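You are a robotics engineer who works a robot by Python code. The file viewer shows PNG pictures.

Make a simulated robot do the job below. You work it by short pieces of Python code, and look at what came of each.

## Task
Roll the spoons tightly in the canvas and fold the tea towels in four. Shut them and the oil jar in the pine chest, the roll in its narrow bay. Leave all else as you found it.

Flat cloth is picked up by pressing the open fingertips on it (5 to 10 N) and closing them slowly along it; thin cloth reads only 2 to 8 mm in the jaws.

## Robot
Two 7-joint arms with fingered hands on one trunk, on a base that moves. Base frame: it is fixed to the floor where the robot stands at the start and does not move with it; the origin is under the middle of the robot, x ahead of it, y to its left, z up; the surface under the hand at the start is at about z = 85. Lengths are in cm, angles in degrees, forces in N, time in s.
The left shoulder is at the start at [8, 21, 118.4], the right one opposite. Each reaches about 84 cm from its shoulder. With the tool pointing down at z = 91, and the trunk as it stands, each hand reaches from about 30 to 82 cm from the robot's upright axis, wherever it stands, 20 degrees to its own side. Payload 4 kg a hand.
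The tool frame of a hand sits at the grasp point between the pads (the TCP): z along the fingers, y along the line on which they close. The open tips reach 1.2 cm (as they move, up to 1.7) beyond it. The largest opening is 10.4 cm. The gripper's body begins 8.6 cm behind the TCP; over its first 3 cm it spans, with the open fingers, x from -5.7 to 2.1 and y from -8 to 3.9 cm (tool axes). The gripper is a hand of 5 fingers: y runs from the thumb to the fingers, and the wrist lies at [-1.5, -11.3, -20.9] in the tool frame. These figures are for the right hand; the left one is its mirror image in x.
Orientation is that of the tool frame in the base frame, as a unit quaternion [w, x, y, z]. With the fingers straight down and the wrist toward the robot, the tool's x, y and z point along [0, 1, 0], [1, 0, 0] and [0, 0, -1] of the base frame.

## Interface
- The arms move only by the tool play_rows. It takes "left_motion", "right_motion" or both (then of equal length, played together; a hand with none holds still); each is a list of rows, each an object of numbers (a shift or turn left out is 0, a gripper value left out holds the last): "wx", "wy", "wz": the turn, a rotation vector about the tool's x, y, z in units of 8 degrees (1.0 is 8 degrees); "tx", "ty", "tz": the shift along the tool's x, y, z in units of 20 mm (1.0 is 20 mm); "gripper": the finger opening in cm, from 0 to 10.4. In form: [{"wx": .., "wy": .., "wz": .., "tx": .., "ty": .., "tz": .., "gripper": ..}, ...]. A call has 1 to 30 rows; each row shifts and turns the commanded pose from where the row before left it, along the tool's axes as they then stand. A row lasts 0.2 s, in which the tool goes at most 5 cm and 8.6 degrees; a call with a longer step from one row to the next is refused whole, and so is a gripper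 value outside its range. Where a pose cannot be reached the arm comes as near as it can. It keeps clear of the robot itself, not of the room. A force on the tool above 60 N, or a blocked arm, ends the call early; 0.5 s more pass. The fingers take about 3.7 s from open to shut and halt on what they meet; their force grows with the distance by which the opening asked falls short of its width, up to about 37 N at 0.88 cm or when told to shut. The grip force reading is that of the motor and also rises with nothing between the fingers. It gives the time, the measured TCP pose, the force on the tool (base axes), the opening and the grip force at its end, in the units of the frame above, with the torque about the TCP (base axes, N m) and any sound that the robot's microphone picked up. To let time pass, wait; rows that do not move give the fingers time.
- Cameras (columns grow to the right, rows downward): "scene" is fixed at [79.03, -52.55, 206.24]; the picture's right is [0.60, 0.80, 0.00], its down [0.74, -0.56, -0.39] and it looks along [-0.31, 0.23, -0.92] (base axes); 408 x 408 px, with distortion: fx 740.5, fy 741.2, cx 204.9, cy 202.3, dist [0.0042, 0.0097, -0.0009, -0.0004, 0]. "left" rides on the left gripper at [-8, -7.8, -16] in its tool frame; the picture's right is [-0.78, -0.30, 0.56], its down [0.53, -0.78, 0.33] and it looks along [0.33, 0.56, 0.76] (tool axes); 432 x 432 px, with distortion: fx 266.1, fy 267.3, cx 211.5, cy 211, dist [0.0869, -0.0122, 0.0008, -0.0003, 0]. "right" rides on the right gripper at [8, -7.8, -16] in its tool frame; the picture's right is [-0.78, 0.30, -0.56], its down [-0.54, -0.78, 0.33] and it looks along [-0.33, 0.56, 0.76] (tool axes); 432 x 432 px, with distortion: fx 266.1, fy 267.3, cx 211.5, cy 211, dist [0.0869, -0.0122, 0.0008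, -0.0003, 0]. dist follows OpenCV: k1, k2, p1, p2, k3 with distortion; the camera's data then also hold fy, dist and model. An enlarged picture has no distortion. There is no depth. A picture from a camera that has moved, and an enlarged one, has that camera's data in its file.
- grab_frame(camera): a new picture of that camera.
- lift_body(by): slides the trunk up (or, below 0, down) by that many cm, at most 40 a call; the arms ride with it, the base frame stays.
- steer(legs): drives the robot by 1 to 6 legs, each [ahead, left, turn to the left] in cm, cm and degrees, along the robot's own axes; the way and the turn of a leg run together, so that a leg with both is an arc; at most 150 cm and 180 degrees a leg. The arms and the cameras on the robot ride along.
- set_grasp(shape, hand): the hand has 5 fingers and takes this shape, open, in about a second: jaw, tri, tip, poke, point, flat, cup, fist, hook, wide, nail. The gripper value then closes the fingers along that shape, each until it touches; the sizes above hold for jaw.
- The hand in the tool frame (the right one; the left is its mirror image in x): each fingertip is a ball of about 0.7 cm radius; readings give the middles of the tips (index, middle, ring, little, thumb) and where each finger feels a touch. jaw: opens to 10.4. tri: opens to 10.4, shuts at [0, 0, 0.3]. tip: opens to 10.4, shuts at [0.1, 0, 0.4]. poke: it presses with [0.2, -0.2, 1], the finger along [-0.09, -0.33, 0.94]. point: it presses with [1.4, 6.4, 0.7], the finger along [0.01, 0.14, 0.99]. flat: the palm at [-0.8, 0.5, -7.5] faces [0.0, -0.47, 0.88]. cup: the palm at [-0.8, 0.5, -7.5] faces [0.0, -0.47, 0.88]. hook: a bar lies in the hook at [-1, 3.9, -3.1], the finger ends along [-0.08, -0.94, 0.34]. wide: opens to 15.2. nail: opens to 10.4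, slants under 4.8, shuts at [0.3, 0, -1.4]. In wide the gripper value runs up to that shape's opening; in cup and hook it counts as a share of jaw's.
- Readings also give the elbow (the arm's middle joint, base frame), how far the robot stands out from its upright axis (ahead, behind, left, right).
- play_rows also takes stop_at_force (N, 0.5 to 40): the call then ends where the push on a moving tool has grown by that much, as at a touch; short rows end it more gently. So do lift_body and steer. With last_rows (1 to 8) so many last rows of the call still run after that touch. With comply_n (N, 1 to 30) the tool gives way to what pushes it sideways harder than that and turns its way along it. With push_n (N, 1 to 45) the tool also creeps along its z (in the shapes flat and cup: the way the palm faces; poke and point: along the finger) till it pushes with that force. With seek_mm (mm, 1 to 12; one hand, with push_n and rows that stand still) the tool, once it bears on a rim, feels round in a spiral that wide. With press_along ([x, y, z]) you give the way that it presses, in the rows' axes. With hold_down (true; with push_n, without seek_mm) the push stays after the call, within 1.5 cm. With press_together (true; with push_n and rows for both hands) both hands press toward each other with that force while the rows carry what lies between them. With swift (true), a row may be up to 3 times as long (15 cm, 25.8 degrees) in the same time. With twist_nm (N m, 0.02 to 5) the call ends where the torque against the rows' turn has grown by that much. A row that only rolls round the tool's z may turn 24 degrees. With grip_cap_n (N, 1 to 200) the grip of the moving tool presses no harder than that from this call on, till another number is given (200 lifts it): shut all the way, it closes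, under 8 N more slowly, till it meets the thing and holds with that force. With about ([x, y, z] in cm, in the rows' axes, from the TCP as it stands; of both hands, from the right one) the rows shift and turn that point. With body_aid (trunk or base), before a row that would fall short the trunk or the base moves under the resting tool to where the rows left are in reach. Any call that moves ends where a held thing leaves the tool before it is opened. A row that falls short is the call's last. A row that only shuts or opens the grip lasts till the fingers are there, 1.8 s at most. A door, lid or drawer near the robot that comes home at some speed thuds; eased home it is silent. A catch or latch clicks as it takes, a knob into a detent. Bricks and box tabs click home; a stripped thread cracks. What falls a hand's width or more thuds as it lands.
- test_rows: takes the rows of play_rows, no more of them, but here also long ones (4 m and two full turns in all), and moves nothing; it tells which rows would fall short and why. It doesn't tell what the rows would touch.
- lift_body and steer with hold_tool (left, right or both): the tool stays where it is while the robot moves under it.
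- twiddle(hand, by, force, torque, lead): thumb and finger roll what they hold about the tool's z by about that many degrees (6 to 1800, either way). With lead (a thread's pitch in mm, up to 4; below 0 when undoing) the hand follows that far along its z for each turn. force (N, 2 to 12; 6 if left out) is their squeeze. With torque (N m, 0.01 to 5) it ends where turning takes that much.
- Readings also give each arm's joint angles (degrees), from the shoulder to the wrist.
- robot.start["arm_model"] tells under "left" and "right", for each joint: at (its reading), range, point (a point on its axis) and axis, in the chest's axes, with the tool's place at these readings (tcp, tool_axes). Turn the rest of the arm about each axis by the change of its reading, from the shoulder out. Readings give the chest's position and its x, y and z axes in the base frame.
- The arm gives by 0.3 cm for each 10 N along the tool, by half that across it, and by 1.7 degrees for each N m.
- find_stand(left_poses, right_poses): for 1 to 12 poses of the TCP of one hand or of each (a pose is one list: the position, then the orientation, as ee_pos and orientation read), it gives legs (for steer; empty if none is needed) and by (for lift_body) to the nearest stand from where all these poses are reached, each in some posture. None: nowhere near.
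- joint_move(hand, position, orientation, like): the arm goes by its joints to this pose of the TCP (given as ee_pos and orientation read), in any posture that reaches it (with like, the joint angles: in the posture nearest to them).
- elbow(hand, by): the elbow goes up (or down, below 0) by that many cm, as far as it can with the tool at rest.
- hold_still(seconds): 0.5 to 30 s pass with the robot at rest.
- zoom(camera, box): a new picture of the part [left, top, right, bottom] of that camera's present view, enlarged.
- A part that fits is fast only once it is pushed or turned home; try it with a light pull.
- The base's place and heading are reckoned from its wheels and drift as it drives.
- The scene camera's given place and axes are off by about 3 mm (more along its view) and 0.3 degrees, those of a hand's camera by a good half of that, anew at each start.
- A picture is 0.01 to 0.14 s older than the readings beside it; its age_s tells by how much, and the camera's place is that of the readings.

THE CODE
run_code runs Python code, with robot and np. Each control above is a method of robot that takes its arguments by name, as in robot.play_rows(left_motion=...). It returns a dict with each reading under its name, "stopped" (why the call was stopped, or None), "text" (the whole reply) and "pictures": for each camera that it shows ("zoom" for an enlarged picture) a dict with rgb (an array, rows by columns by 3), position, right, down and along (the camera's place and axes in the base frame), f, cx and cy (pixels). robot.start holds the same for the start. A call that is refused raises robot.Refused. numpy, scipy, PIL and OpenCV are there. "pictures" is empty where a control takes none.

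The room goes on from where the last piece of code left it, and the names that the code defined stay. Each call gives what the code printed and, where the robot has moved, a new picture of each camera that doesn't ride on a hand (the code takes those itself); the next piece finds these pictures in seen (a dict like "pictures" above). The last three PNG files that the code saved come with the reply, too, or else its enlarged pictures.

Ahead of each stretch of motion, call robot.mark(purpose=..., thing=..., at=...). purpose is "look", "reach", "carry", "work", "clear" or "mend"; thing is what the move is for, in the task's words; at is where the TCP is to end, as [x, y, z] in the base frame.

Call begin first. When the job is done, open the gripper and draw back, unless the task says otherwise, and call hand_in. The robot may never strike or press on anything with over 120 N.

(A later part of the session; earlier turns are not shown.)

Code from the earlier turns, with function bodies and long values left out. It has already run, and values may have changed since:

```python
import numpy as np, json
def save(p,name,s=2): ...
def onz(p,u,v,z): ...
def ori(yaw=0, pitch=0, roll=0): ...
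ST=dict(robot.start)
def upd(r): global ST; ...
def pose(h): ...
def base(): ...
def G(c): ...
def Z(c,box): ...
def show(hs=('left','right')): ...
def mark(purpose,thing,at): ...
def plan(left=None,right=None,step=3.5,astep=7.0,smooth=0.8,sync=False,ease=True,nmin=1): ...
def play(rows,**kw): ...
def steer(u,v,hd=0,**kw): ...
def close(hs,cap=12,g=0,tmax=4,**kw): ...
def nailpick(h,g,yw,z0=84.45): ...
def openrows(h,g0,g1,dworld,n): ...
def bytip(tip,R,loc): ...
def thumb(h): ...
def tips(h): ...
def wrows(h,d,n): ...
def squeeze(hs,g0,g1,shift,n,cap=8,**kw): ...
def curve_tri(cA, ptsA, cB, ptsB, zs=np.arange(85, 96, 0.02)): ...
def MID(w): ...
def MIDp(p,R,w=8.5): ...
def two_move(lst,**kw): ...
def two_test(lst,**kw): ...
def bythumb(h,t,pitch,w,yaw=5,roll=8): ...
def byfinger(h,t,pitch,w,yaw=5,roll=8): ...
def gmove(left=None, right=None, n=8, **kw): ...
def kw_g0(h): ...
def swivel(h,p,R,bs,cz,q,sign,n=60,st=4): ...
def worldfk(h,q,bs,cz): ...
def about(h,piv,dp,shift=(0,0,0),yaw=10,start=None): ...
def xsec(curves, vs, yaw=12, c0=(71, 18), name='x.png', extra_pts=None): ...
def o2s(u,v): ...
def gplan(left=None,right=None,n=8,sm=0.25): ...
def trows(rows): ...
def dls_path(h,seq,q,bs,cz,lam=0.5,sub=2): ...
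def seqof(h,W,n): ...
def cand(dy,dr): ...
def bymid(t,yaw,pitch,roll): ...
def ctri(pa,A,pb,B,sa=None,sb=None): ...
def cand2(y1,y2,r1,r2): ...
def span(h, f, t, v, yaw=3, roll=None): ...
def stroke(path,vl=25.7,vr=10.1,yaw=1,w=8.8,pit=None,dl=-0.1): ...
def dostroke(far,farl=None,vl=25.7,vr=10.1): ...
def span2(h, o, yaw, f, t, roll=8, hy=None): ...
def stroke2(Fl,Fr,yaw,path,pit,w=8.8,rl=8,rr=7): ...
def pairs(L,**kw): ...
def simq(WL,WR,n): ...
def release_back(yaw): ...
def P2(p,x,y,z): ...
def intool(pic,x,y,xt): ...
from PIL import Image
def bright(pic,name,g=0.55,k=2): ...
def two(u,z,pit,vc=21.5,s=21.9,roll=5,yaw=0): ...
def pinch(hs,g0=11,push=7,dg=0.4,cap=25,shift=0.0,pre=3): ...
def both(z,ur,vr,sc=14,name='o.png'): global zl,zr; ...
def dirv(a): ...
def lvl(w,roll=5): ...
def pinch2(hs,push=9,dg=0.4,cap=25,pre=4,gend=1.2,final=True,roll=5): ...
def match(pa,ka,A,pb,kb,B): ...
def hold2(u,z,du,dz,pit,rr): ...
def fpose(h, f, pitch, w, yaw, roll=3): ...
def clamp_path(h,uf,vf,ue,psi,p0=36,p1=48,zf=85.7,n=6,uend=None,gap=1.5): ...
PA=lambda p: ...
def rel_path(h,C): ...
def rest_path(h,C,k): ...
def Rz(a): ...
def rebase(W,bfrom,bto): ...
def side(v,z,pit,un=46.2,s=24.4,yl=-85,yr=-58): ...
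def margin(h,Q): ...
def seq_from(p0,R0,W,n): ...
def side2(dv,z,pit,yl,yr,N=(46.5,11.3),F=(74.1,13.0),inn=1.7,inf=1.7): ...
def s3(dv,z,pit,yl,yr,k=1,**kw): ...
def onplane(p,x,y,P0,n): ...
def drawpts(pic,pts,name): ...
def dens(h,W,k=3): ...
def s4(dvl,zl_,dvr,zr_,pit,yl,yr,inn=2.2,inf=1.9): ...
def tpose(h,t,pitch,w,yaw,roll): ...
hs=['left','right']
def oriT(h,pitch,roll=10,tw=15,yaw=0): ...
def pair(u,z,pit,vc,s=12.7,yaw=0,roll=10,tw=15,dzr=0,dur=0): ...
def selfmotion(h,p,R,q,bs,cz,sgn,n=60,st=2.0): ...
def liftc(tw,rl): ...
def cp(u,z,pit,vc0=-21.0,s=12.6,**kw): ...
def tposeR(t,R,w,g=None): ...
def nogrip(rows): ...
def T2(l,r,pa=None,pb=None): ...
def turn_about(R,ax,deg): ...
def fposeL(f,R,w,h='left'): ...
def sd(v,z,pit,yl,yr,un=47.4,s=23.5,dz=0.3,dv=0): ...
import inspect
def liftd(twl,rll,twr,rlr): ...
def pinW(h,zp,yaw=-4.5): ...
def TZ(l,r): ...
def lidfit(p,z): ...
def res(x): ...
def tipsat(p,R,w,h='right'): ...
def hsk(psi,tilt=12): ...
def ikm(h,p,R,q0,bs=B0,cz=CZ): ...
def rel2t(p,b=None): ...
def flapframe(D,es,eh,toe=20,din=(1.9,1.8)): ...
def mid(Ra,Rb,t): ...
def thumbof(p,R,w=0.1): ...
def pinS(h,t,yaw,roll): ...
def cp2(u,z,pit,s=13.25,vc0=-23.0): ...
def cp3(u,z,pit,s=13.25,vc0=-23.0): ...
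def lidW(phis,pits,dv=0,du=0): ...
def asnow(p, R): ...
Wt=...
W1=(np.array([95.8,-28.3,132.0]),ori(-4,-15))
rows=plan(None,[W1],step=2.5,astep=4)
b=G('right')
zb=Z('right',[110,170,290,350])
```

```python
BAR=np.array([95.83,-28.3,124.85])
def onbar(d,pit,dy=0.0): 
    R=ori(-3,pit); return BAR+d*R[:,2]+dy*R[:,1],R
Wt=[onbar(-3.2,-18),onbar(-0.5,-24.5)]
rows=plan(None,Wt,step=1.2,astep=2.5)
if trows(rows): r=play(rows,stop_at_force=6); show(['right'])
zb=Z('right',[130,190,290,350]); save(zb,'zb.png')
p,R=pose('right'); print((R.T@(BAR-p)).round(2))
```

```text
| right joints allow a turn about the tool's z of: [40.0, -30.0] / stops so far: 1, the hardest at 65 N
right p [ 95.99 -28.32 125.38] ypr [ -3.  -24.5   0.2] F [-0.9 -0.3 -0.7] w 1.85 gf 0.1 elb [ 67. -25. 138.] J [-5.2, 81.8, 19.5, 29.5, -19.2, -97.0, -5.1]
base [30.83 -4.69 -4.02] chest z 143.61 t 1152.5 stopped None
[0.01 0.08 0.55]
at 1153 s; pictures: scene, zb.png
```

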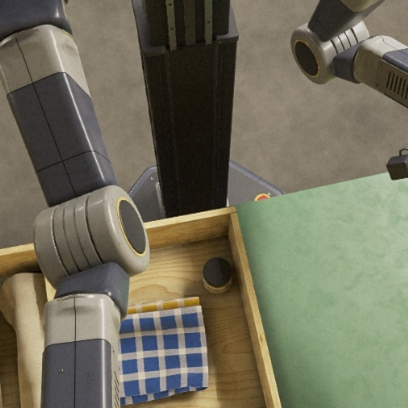

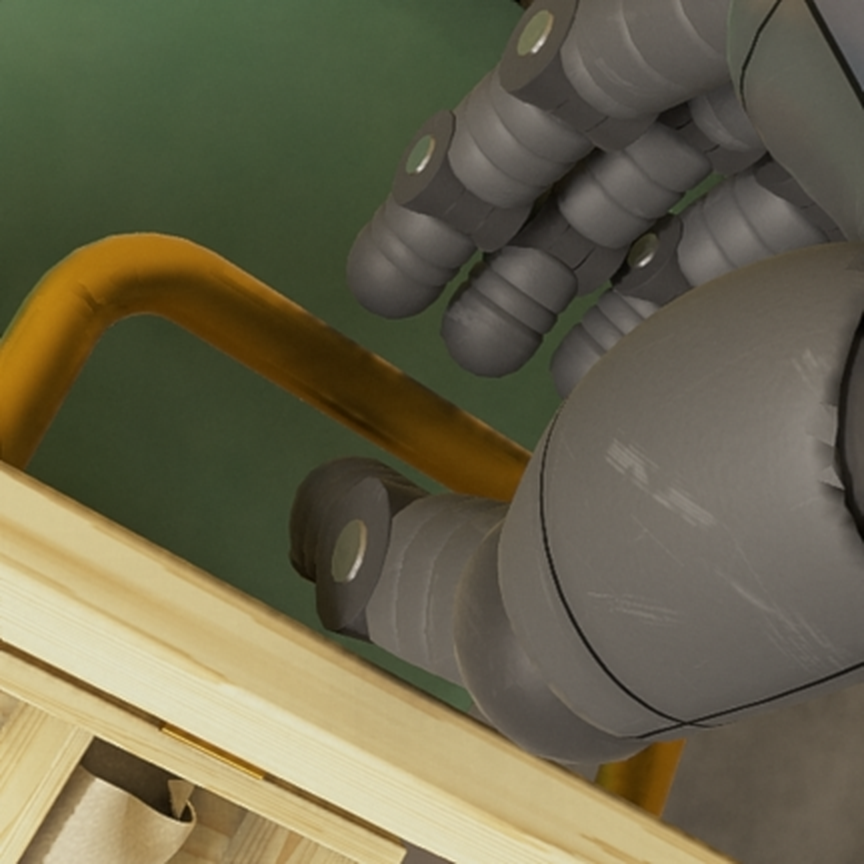

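```python
g=onbar(0.9,-27.7)
rows=gplan(None,[(g[0],g[1],1.6)],n=3)
r=play(rows,stop_at_force=6); show(['right'])
r=close('right',25,0,0); show(['right']); print(ST['right_fingertips'])
zb=Z('right',[130,190,290,350]); save(zb,'zb.png')
p,R=pose('right'); print((R.T@(BAR-p)).round(2))
```

```text
| right joints allow a turn about the tool's z of: [40.0, -30.0] / stops so far: 1, the hardest at 65 N
right p [ 95.44 -28.28 123.99] ypr [ -3.  -27.6   0. ] F [-0.3 -0.6 -1.3] w 1.57 gf 0.0 elb [ 67. -25. 138.] J [-4.7, 82.3, 19.4, 25.5, -19.3, -96.9, -4.4]
base [30.83 -4.69 -4.02] chest z 143.61 t 1153.5 stopped None
  | right_touch: [-, -, -, [-4.3, 0.22, -1.09], [0.02, -0.45, -0.46]] / right joints allow a turn about the tool's z of: [40.0, -30.0] / stops so far: 1, the hardest at 65 N
right p [ 95.21 -28.25 124.  ] ypr [ -2.8 -27.7   0. ] F [-4.7 -0.4 -0.9] w 0.23 gf 24.8 elb [ 67. -25. 138.] J [-4.7, 82.1, 19.4, 25.8, -19.3, -97.1, -4.6]
base [30.83 -4.69 -4.02] chest z 143.61 t 1154.6 stopped None
[[0.42, 0.25, 0.21], [-1.19, 0.08, 0.11], [-2.69, 0.2, 0.04], [-4.31, 0.6, -1.04], [-0.02, -0.57, 0.17]]
[-0.02  0.15 -1.04]
at 1155 s; pictures: scene, zb.png
```

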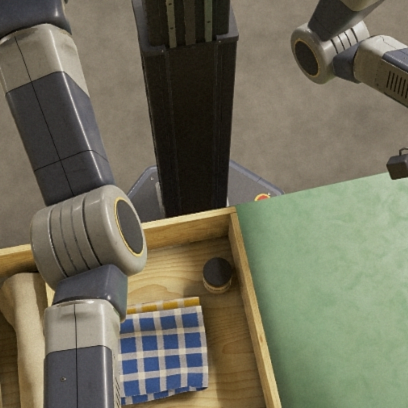

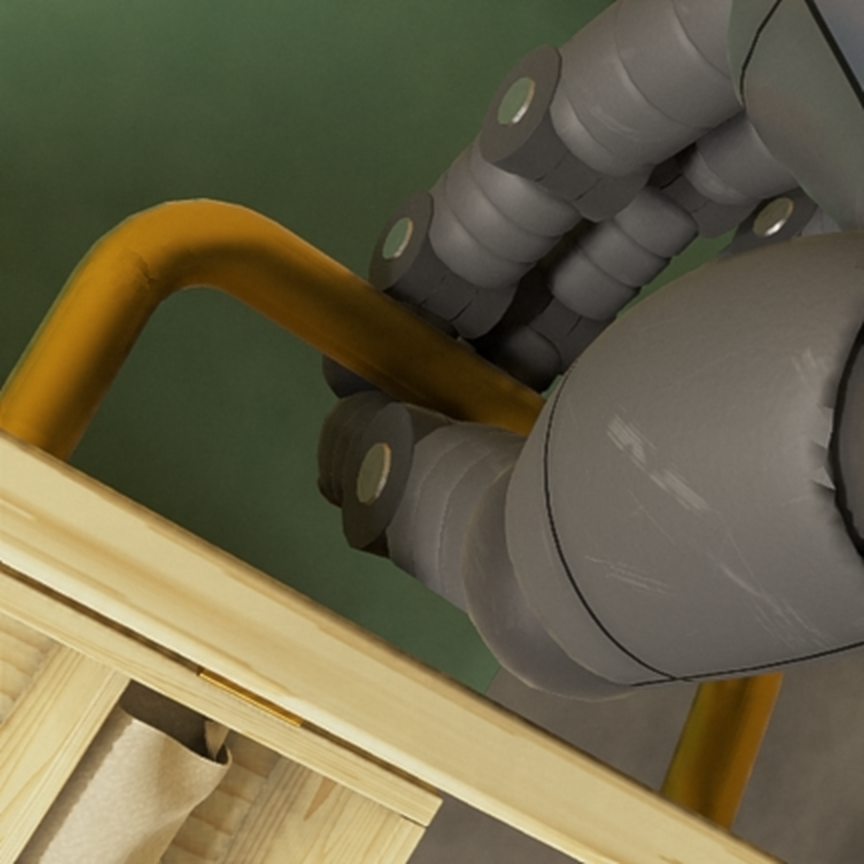

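```python
YC=-3.5; AX=Rz(YC)@np.array([0,1.,0]); EU=Rz(YC)@np.array([1.,0,0]); HC=np.array([83.5,-27.55,96.0]); BOFF=np.array([0,0.0,-1.0])
def barstate():
    p,R=pose('right'); bpos=p+R@BOFF; d=bpos-HC; x=-d@EU; return np.degrees(np.arctan2(d[2],x)),np.hypot(x,d[2]),d@AX
def lidat(ang,rad,side,pit):
    bpos=HC-EU*rad*np.cos(np.radians(ang))+np.array([0,0,rad*np.sin(np.radians(ang))])+side*AX; R=ori(YC+0.5,pit); return bpos-R@BOFF,R
def lidforce():
    ang=barstate()[0]; Fb=np.array(ST['right_ft_force']); Ft=Rz(23.68)@Fb if abs(np.linalg.norm(Fb))>=0 else Fb
    er=-EU*np.cos(np.radians(ang))+np.array([0,0,np.sin(np.radians(ang))]); et=EU*np.sin(np.radians(ang))+np.array([0,0,np.cos(np.radians(ang))])
    return np.round([Ft@er,Ft@et,Ft@AX],1)
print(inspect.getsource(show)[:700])
a0,r0,s0=barstate(); print(a0,r0,s0,lidforce())
PIT=lambda ang: float(np.interp(ang,[7,55,71,86,101,113],[10,10,4,-6,-18,-27.7]))
angs=np.arange(a0-4,90,-4.5)
W=[lidat(x,r0-0.05,s0,PIT(x)) for x in angs]
mark('work','pine chest lid',W[-1][0])
rows=plan(None,W,step=1.8,astep=3.5,smooth=0.3)
if trows(rows): r=play(rows); show(['right']); print(barstate(),lidforce())
b=G('right'); save(b,'r.png')
```

```text
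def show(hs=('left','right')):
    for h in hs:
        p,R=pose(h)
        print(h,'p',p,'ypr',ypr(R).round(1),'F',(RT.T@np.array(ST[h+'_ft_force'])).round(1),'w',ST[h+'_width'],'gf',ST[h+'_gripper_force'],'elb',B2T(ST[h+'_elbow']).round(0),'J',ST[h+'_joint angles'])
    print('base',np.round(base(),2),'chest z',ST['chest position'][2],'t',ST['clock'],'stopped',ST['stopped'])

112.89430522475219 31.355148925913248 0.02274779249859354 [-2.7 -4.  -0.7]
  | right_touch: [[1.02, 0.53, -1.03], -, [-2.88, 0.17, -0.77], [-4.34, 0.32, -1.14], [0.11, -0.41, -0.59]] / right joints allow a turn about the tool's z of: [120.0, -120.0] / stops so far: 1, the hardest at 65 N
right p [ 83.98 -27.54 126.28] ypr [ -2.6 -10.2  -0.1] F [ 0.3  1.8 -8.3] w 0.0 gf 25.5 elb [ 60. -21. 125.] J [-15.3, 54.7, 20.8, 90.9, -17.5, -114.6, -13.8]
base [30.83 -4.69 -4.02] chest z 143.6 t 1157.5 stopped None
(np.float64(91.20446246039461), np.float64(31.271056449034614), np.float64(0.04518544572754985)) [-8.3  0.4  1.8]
at 1157 s; pictures: scene, r.png
```

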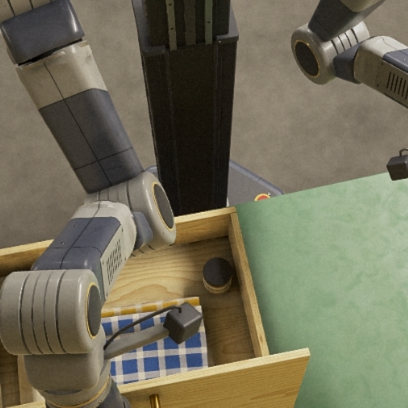

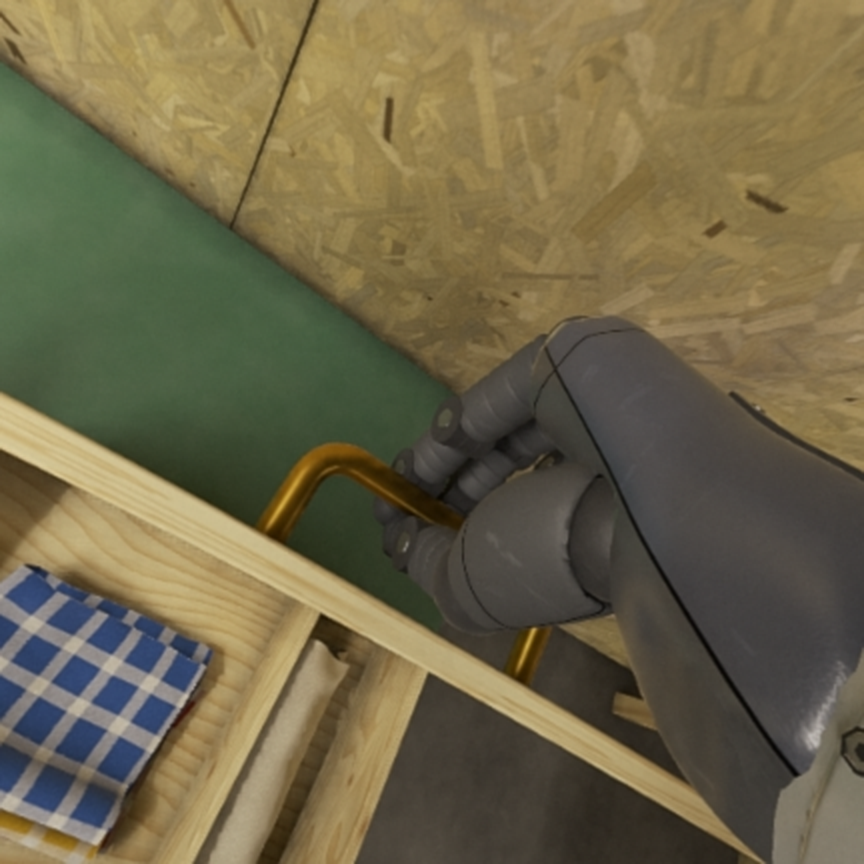

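```python
W=[lidat(88.5,31.05,s0,-7),lidat(85.5,30.98,s0,-4)]
rows=plan(None,W,step=1.2,astep=3,smooth=0.3)
if trows(rows): r=play(rows); print(barstate(),lidforce())
bs=base()
r=steer(15.0,bs[1]-0.5,bs[2],hold_tool='right'); show(hs); print(barstate(),lidforce())
b=G('right'); save(b,'r.png')
```

```text
| right_touch: [[1.02, 0.57, -1.19], -, [-2.93, 0.29, -0.91], [-4.31, 0.32, -1.16], [-0.02, -0.32, -0.62]] / right joints allow a turn about the tool's z of: [150.0, -150.0] / stops so far: 1, the hardest at 65 N
(np.float64(85.49138792324632), np.float64(31.184354153810165), np.float64(0.07492041979214673)) [-1.5 -0.2  0.5]
  | right_touch: [[0.74, 0.59, -1.23], -, [-2.82, 0.33, -1.04], [-4.35, 0.43, -1.24], [-0.03, -0.21, -0.52]] / stops so far: 1, the hardest at 65 N
left p [ 59.69  17.53 110.83] ypr [-8.6 10.4 -0.4] F [-0.1 -1.2  1.7] w 4.31 gf 0.0 elb [ 20.  13. 114.] J [40.5, -3.6, -18.7, 121.1, 19.4, -74.5, -24.8]
right p [ 80.8  -27.4  126.01] ypr [-3.5 -3.8  0. ] F [ 0.2  3.5 -1. ] w 0.0 gf 24.9 elb [ 47. -23. 129.] J [-12.1, 65.4, 19.1, 61.9, -16.4, -91.0, -7.1]
base [14.5  -5.68 -3.92] chest z 143.62 t 1162.8 stopped None
(np.float64(85.12857104268105), np.float64(31.12026794733706), np.float64(-0.012255107045469218)) [-1.  -0.1  3.5]
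at 1163 s; pictures: scene, r.png
```

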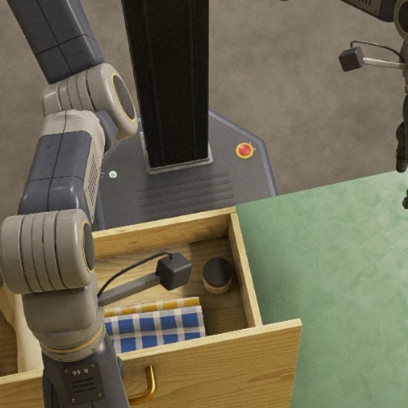

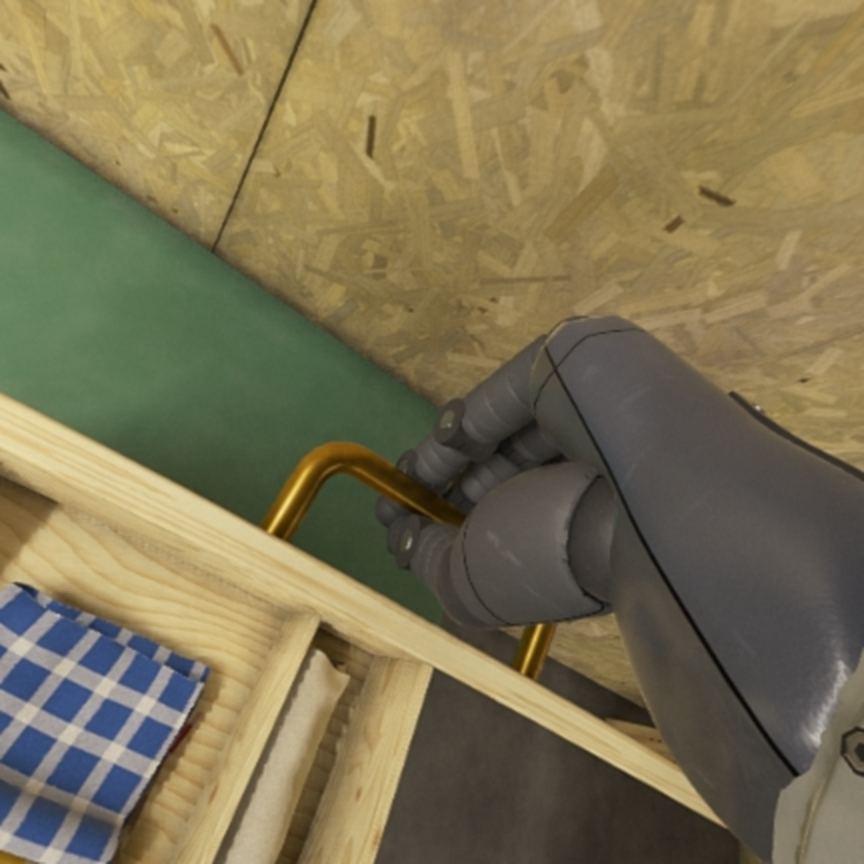

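```python
RAD=31.1; SIDE=0.1
PIT=lambda ang: float(np.interp(ang,[7,55,70,85],[10,10,5,-4]))
W=[lidat(x,RAD,SIDE,PIT(x)) for x in np.arange(81,54,-4.5)]
mark('work','pine chest lid',lidat(7.5,RAD,SIDE,10)[0])
Wall=[lidat(x,RAD,SIDE,PIT(x)) for x in np.arange(81,6,-4.5)]
print(trows(plan(None,Wall,step=2.5,astep=4,smooth=0.3)))
rows=plan(None,W,step=2.0,astep=3.5,smooth=0.3)
if trows(rows): r=play(rows); show(['right']); print(barstate(),lidforce())
b=G('right'); save(b,'r.png')
```

```text
True
  | right_touch: [[0.9, 0.5, -1.34], -, [-2.86, 0.32, -1.05], [-4.4, 0.42, -1.32], [-0.16, -0.16, -0.44]] / right joints allow a turn about the tool's z of: [190.0, -200.0] / stops so far: 1, the hardest at 65 N
right p [ 67.45 -26.42 121.52] ypr [-2.8  8.8 -0.1] F [ 0.5  1.5 -2.7] w 0.0 gf 25.4 elb [ 34. -22. 117.] J [-21.3, 31.7, 21.8, 109.0, -8.9, -92.0, -7.5]
base [14.5  -5.68 -3.92] chest z 143.62 t 1165.1 stopped None
(np.float64(58.5055498729997), np.float64(31.087584201106242), np.float64(0.14352893086206506)) [-2.5 -1.   1.6]
at 1165 s; pictures: scene, r.png
```

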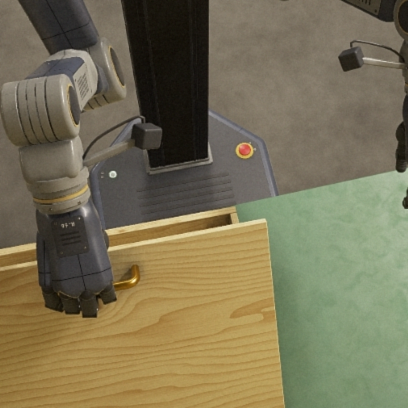

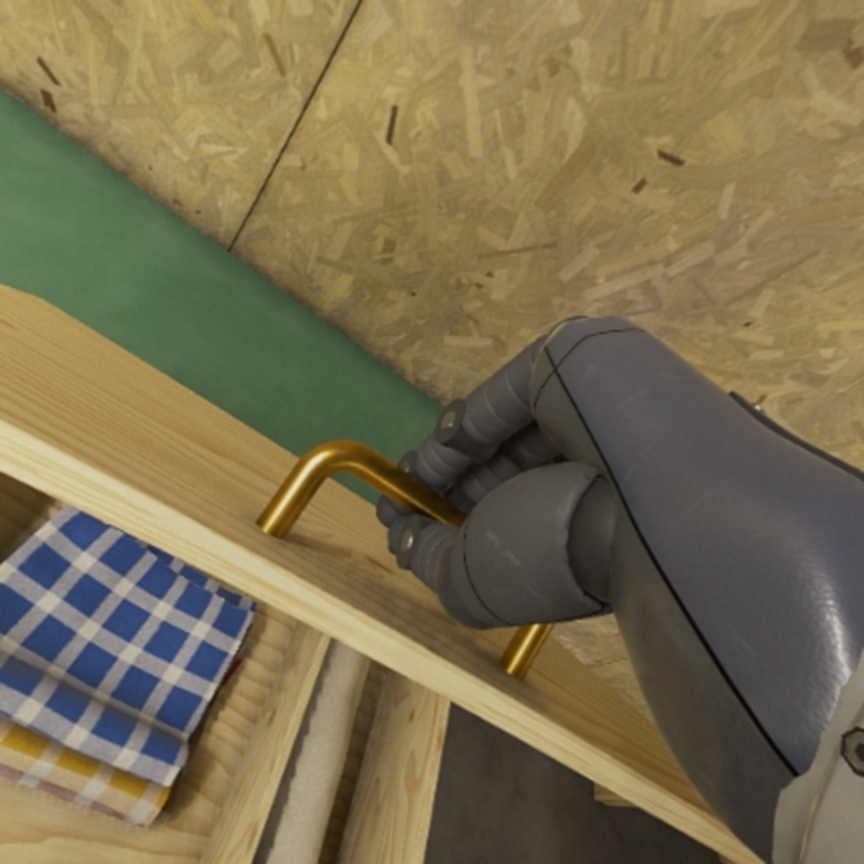

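```python
RAD=31.05; SIDE=0.18
W=[lidat(x,RAD,SIDE,PIT(x)) for x in np.arange(54,30,-4.5)]
rows=plan(None,W,step=2.0,astep=3.5,smooth=0.3)
if trows(rows): r=play(rows); show(['right']); print(barstate(),lidforce())
b=G('right'); save(b,'r.png')
```

```text
| right_touch: [[0.75, 0.51, -1.51], -, [-2.86, 0.3, -1.2], [-4.41, 0.4, -1.39], -] / right joints allow a turn about the tool's z of: [220.0, -80.0] / stops so far: 1, the hardest at 65 N
right p [ 57.21 -25.75 111.18] ypr [-3. 10.  0.] F [ 1.1  1.5 -3. ] w 0.0 gf 24.6 elb [ 17. -28. 114.] J [-27.7, -5.2, 21.1, 123.1, -3.1, -71.4, 6.3]
base [14.5  -5.68 -3.92] chest z 143.61 t 1167.3 stopped None
(np.float64(31.358870583496426), np.float64(31.062489216689066), np.float64(0.18816853377795)) [-2.4 -2.   1.5]
at 1167 s; pictures: scene, r.png
```

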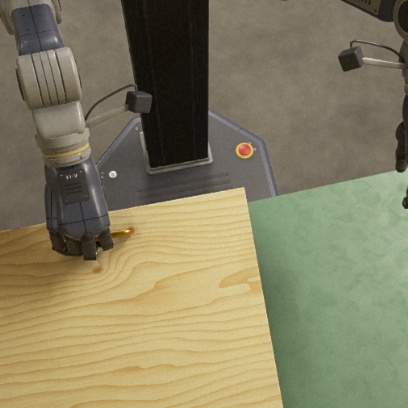

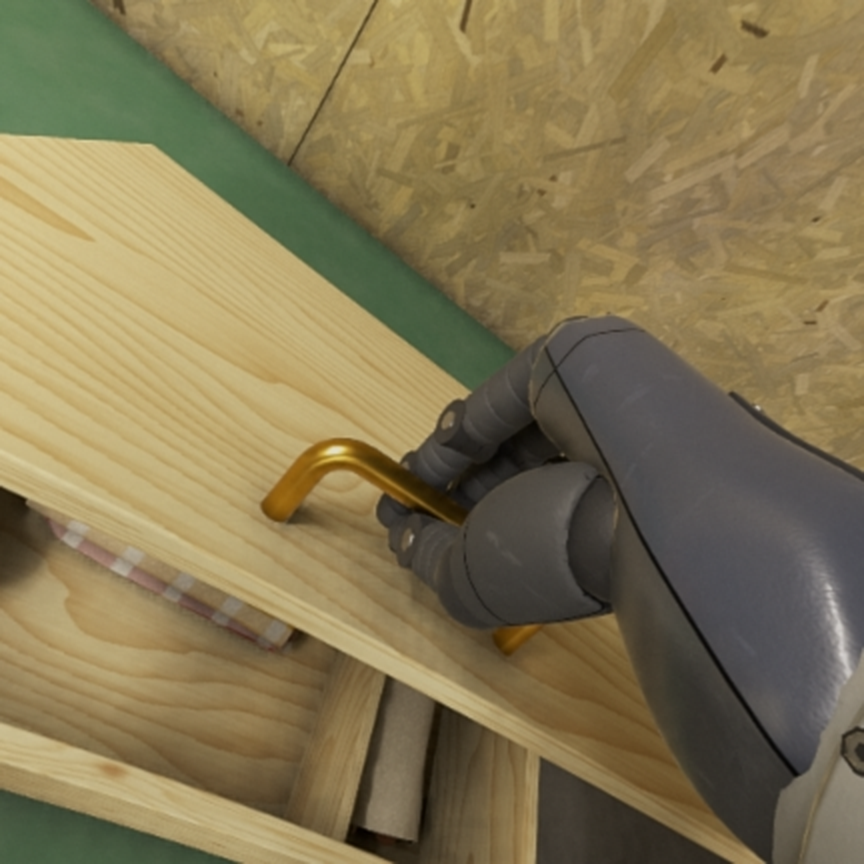

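```python
RAD=31.0; SIDE=0.25
W=[lidat(x,RAD,SIDE,10) for x in (27,22.5,18,14,11)]
rows=plan(None,W,step=1.8,astep=3.5,smooth=0.3)
if trows(rows):
    r=play(rows); print(barstate(),lidforce())
    W=[lidat(x,RAD,SIDE,10)+(0,) for x in (9,7,5.5)]
    r=play(nogrip(gplan(None,W,n=12)),stop_at_force=6); show(['right']); print(barstate(),lidforce()); print(ST.get('sound'))
b=G('right'); save(b,'r.png'); a=G('left'); save(a,'l.png')
```

```text
| right_touch: [[0.73, 0.46, -1.54], -, -, [-4.52, 0.26, -1.56], [-0.01, -0.46, -1.75]] / right joints allow a turn about the tool's z of: [100.0, -90.0] / stops so far: 1, the hardest at 65 N
(np.float64(10.92782518533917), np.float64(31.147453545835297), np.float64(0.23209491588407455)) [ 1.9 -3.   1. ]
  | right_touch: [-, -, -, [-4.42, 0.28, -1.56], [0.01, -0.58, -1.8]] / right joints allow a turn about the tool's z of: [110.0, -90.0] / stops so far: 1, the hardest at 65 N / stopped in row 5 (right hand): the force on the tool changed by as much as was asked; the commanded pose now lies on the row's line, as far along as the tool got
STOPPED stopped in row 5 (right hand): the force on the tool changed by as much as was asked; the commanded pose now lies on the row's line, as far along as the tool got
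right p [ 52.97 -25.45  99.86] ypr [-2.6  9.9 -0.1] F [-4.9  1.8 -0.8] w 0.0 gf 25.1 elb [  9. -33. 117.] J [-29.7, -23.1, 15.3, 111.9, -9.1, -44.4, 20.6]
base [14.5  -5.68 -3.92] chest z 143.58 t 1170.8 stopped stopped in row 5 (right hand): the force on the tool changed by as much as was asked; the commanded pose now lies on the row's line, as far along as the tool got
(np.float64(8.947299843512655), np.float64(31.15233797524257), np.float64(0.2330885334462796)) [ 4.8 -1.6  1.5]
None
at 1171 s; pictures: scene, r.png, l.png
```

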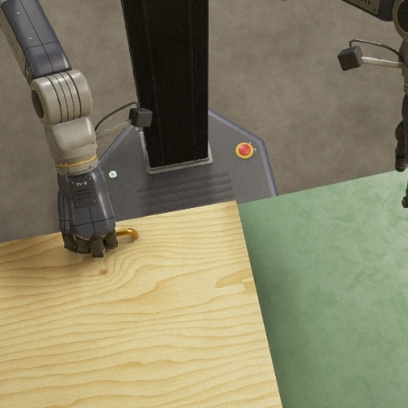

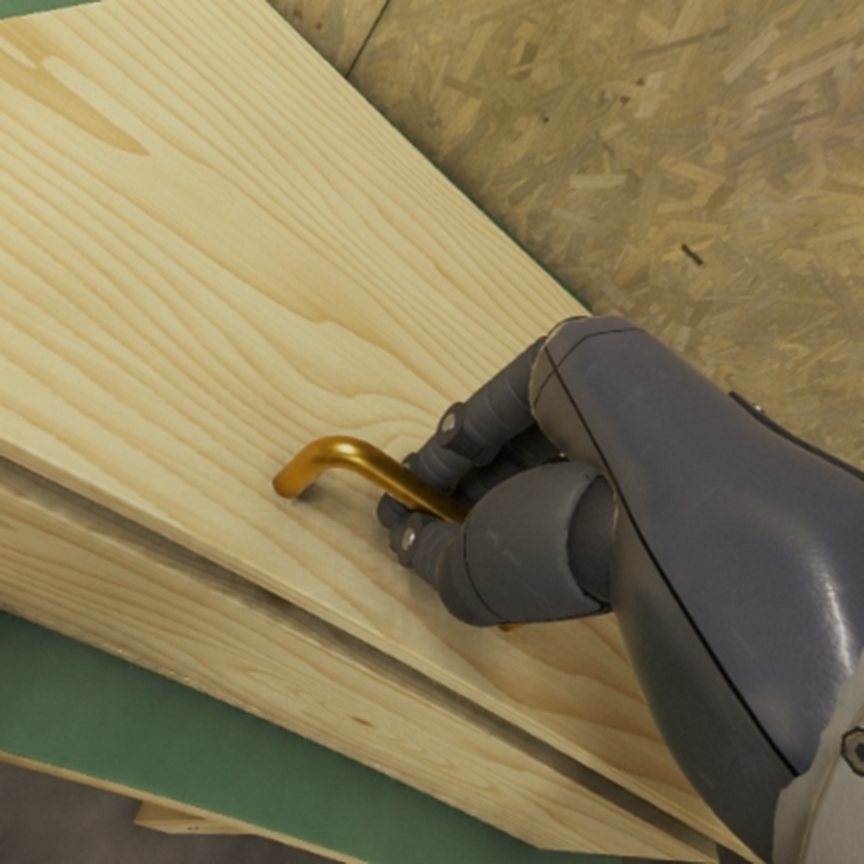

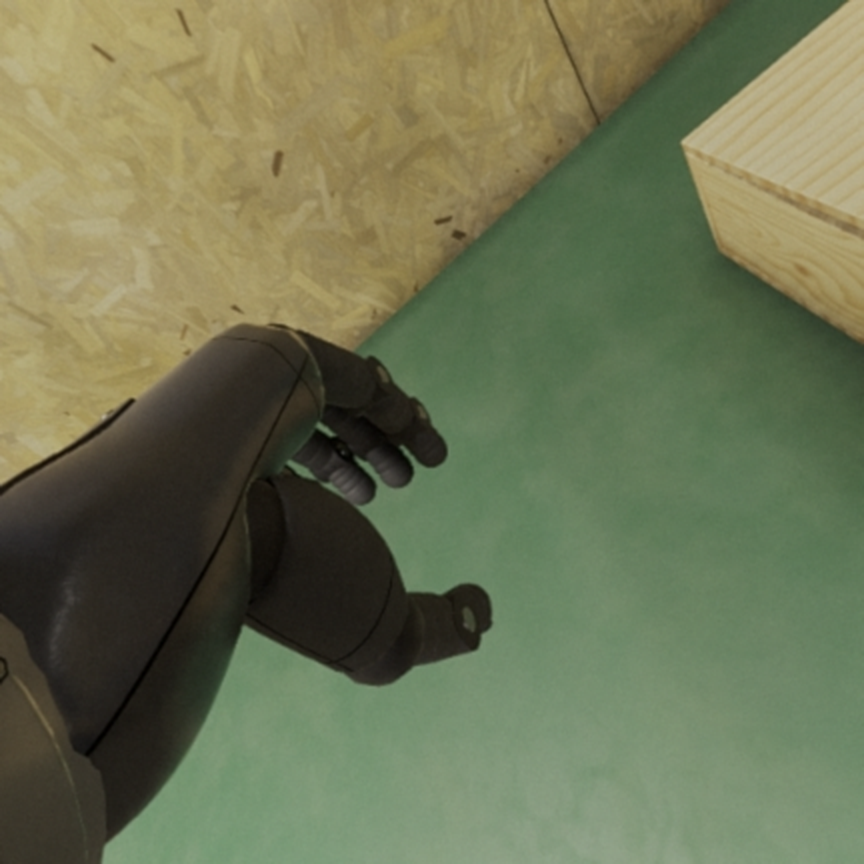

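```python
RAD=31.33
W=[lidat(x,RAD,SIDE+0.05,10)+(0,) for x in (8.2,6.8,5.2)]
r=play(nogrip(gplan(None,W,n=9)),stop_at_force=8); show(['right']); print(barstate(),lidforce()); print([l for l in r['text'].split('\n') if 'sound' in l or 'hear' in l])
b=G('right'); save(b,'r.png')
```

```text
| right_touch: [-, -, -, [-4.44, 0.41, -1.63], [0.04, -0.54, -1.89]] / right joints allow a turn about the tool's z of: [110.0, -100.0] / stops so far: 1, the hardest at 65 N
right p [ 52.72 -25.4   98.15] ypr [-3.4 10.4  0.3] F [-4.5  0.9  1.8] w 0.0 gf 25.2 elb [  8. -32. 117.] J [-28.5, -23.8, 13.6, 108.9, -11.5, -40.6, 23.7]
base [14.49 -5.69 -3.92] chest z 143.59 t 1173.0 stopped None
(np.float64(5.765759039038754), np.float64(31.190380836158006), np.float64(0.25642518816467097)) [4.7 1.3 0.6]
[]
at 1173 s; pictures: scene, r.png
```

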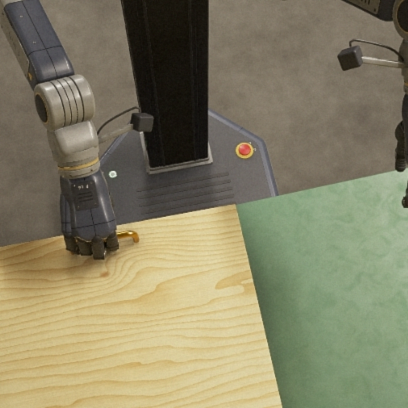

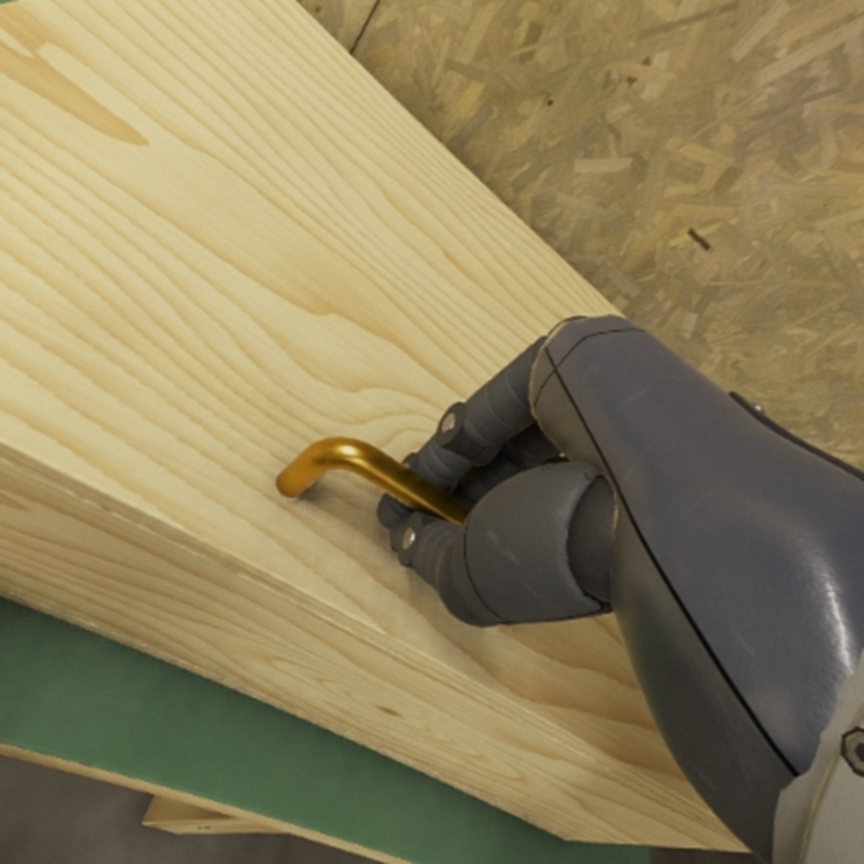

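```python
p,R=pose('right')
mark('clear','pine chest lid',p+np.array([-4,0,13]))
r=upd(robot.play_rows(right_motion=[dict(gripper=3.0)])); show(['right'])
W=[(p-4.0*R[:,2],R),(p+np.array([-4,0,13]),R)]
rows=plan(None,W,step=2.5)
Nn=len(rows['right_motion'])
for i,r_ in enumerate(rows['right_motion']): r_['gripper']=round(float(np.interp(i,[0,2,Nn-1],[3.0,3.0,5.5])),2)
if trows(rows): play(rows); show(hs)
b=G('right'); save(b,'r.png'); za=Z('left',[311,20,431,200]); save(za,'za.png'); zb=Z('right',[0,230,330,431]); save(zb,'zb.png')
```

```text
right p [ 53.03 -25.39  98.61] ypr [-3.4 10.7  0.5] F [ 3.8 -1.1  6.5] w 2.94 gf 0.1 elb [  8. -33. 117.] J [-28.6, -23.6, 13.8, 109.6, -11.1, -41.0, 23.4]
base [14.51 -5.69 -3.92] chest z 143.59 t 1174.9 stopped None
  | right joints allow a turn about the tool's z of: [70.0, -70.0] / stops so far: 1, the hardest at 65 N
left p [ 59.66  17.44 110.86] ypr [-8.6 10.4 -0.2] F [-0.7 -1.   2.3] w 4.31 gf 0.0 elb [ 21.  13. 114.] J [40.4, -3.2, -18.9, 120.7, 19.2, -74.6, -24.5]
right p [ 48.75 -25.36 110.48] ypr [-3.9 10.   0.1] F [ 0.2  1.5 -0.3] w 5.37 gf 0.1 elb [  7. -33. 118.] J [-27.4, -27.3, 12.6, 135.1, -8.7, -63.4, 19.4]
base [14.5  -5.68 -3.92] chest z 143.58 t 1177.4 stopped None
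at 1177 s; pictures: scene, r.png, za.png, zb.png
```

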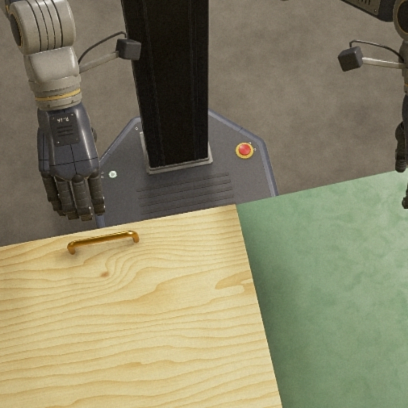

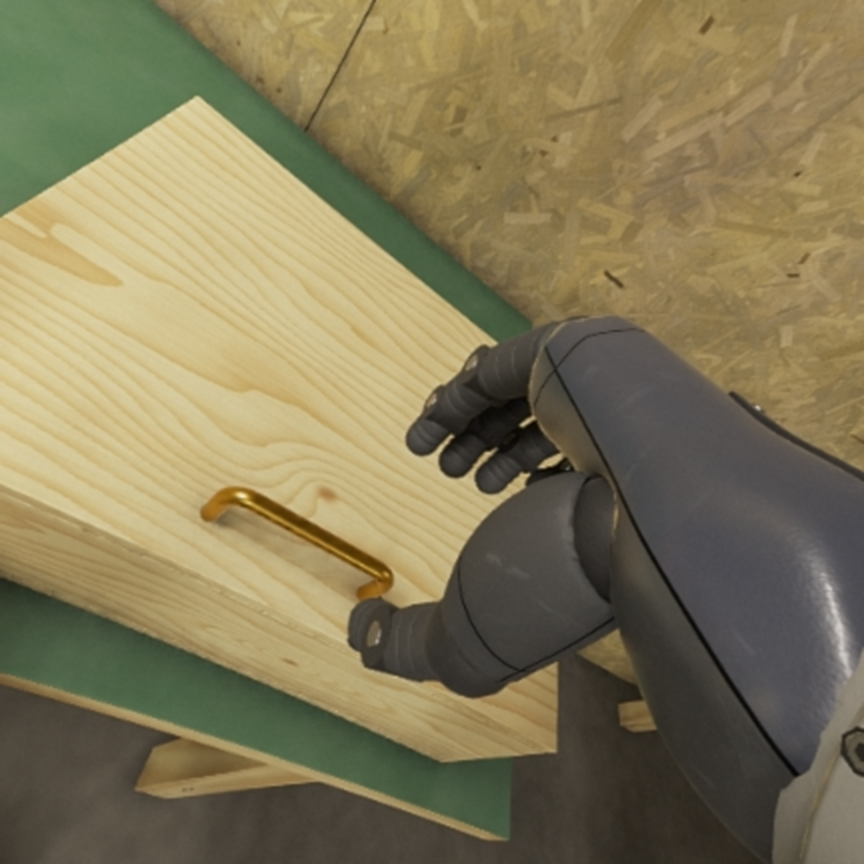

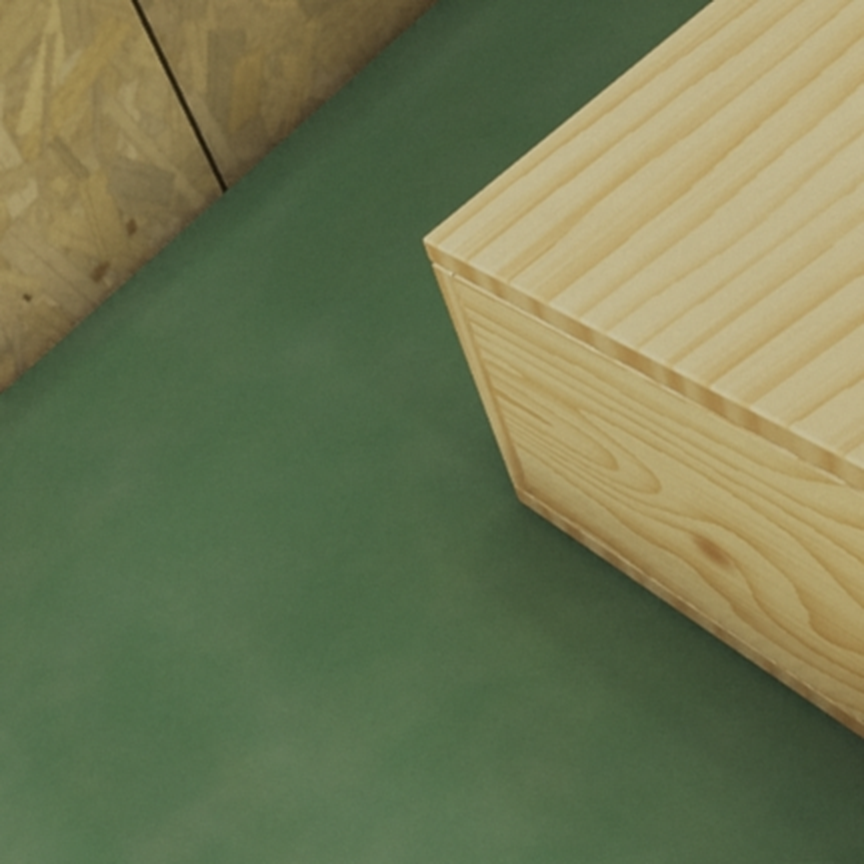

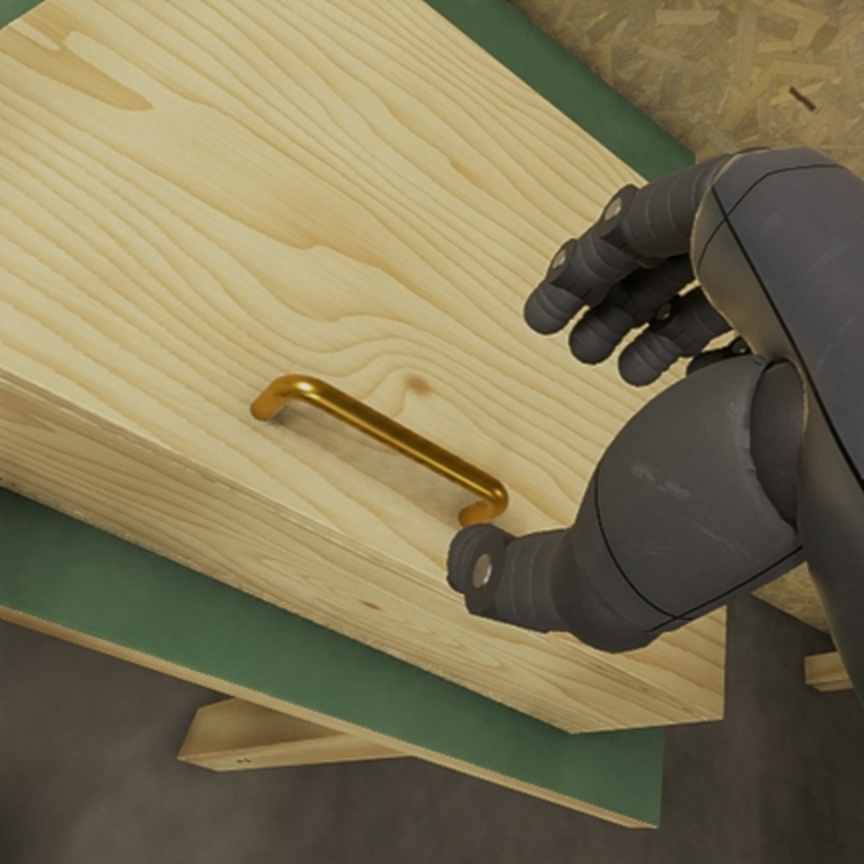

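```python
s=robot.grab_frame(camera='scene')['pictures']['scene']['rgb']; s0_=robot.start['pictures']['scene']['rgb']
Image.fromarray(np.hstack([s0_,s])).resize((1632,816),Image.LANCZOS).save('cmp.png')
```

```text
at 1177 s; pictures: cmp.png
```

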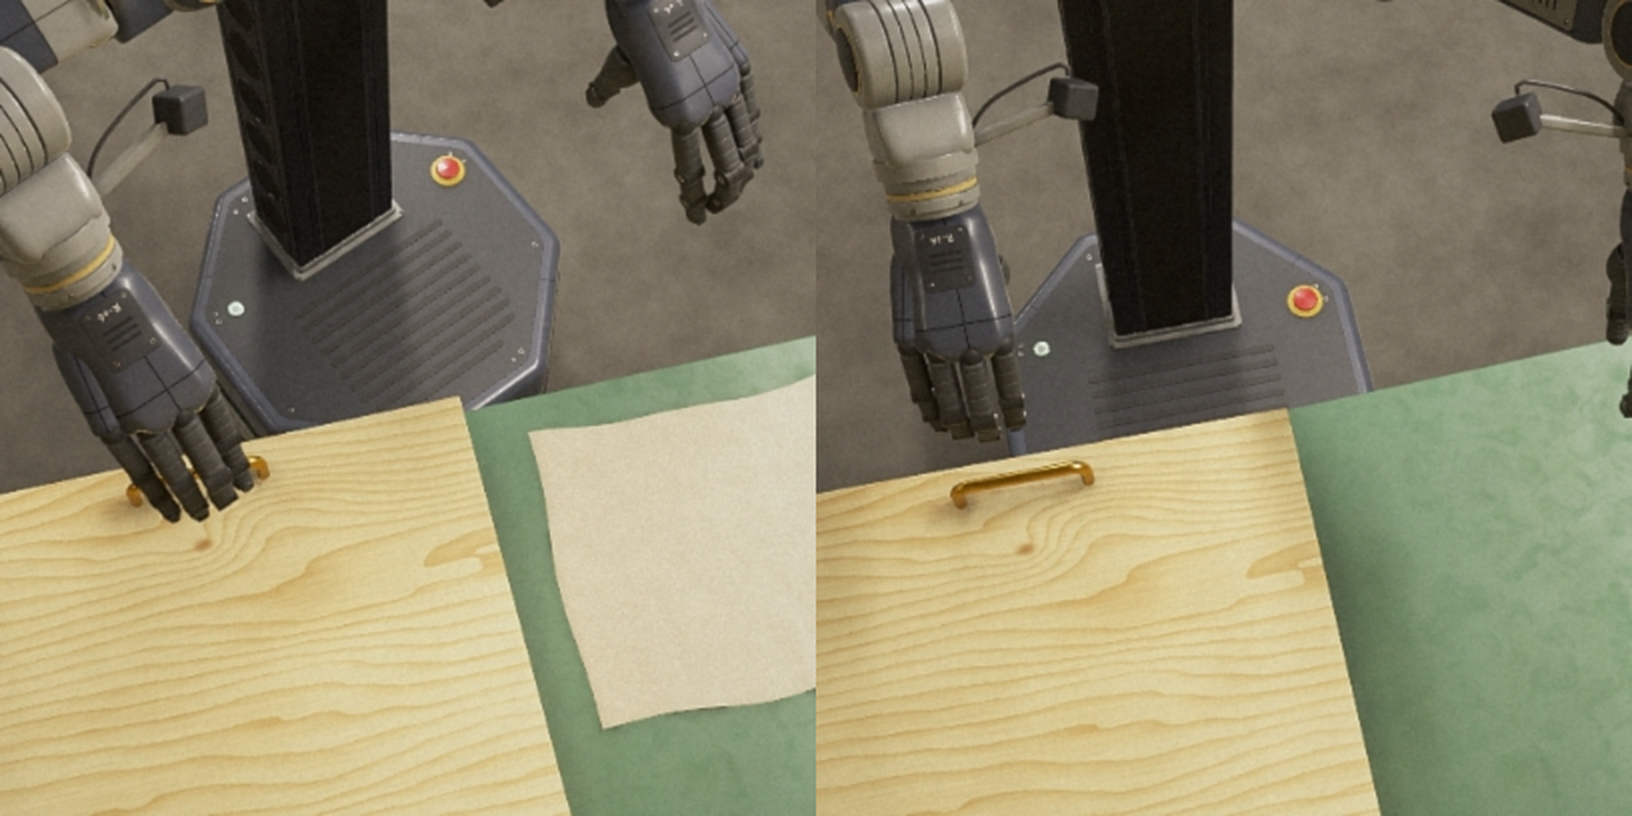

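Request:
hand_in()

```text
Handed in.
```

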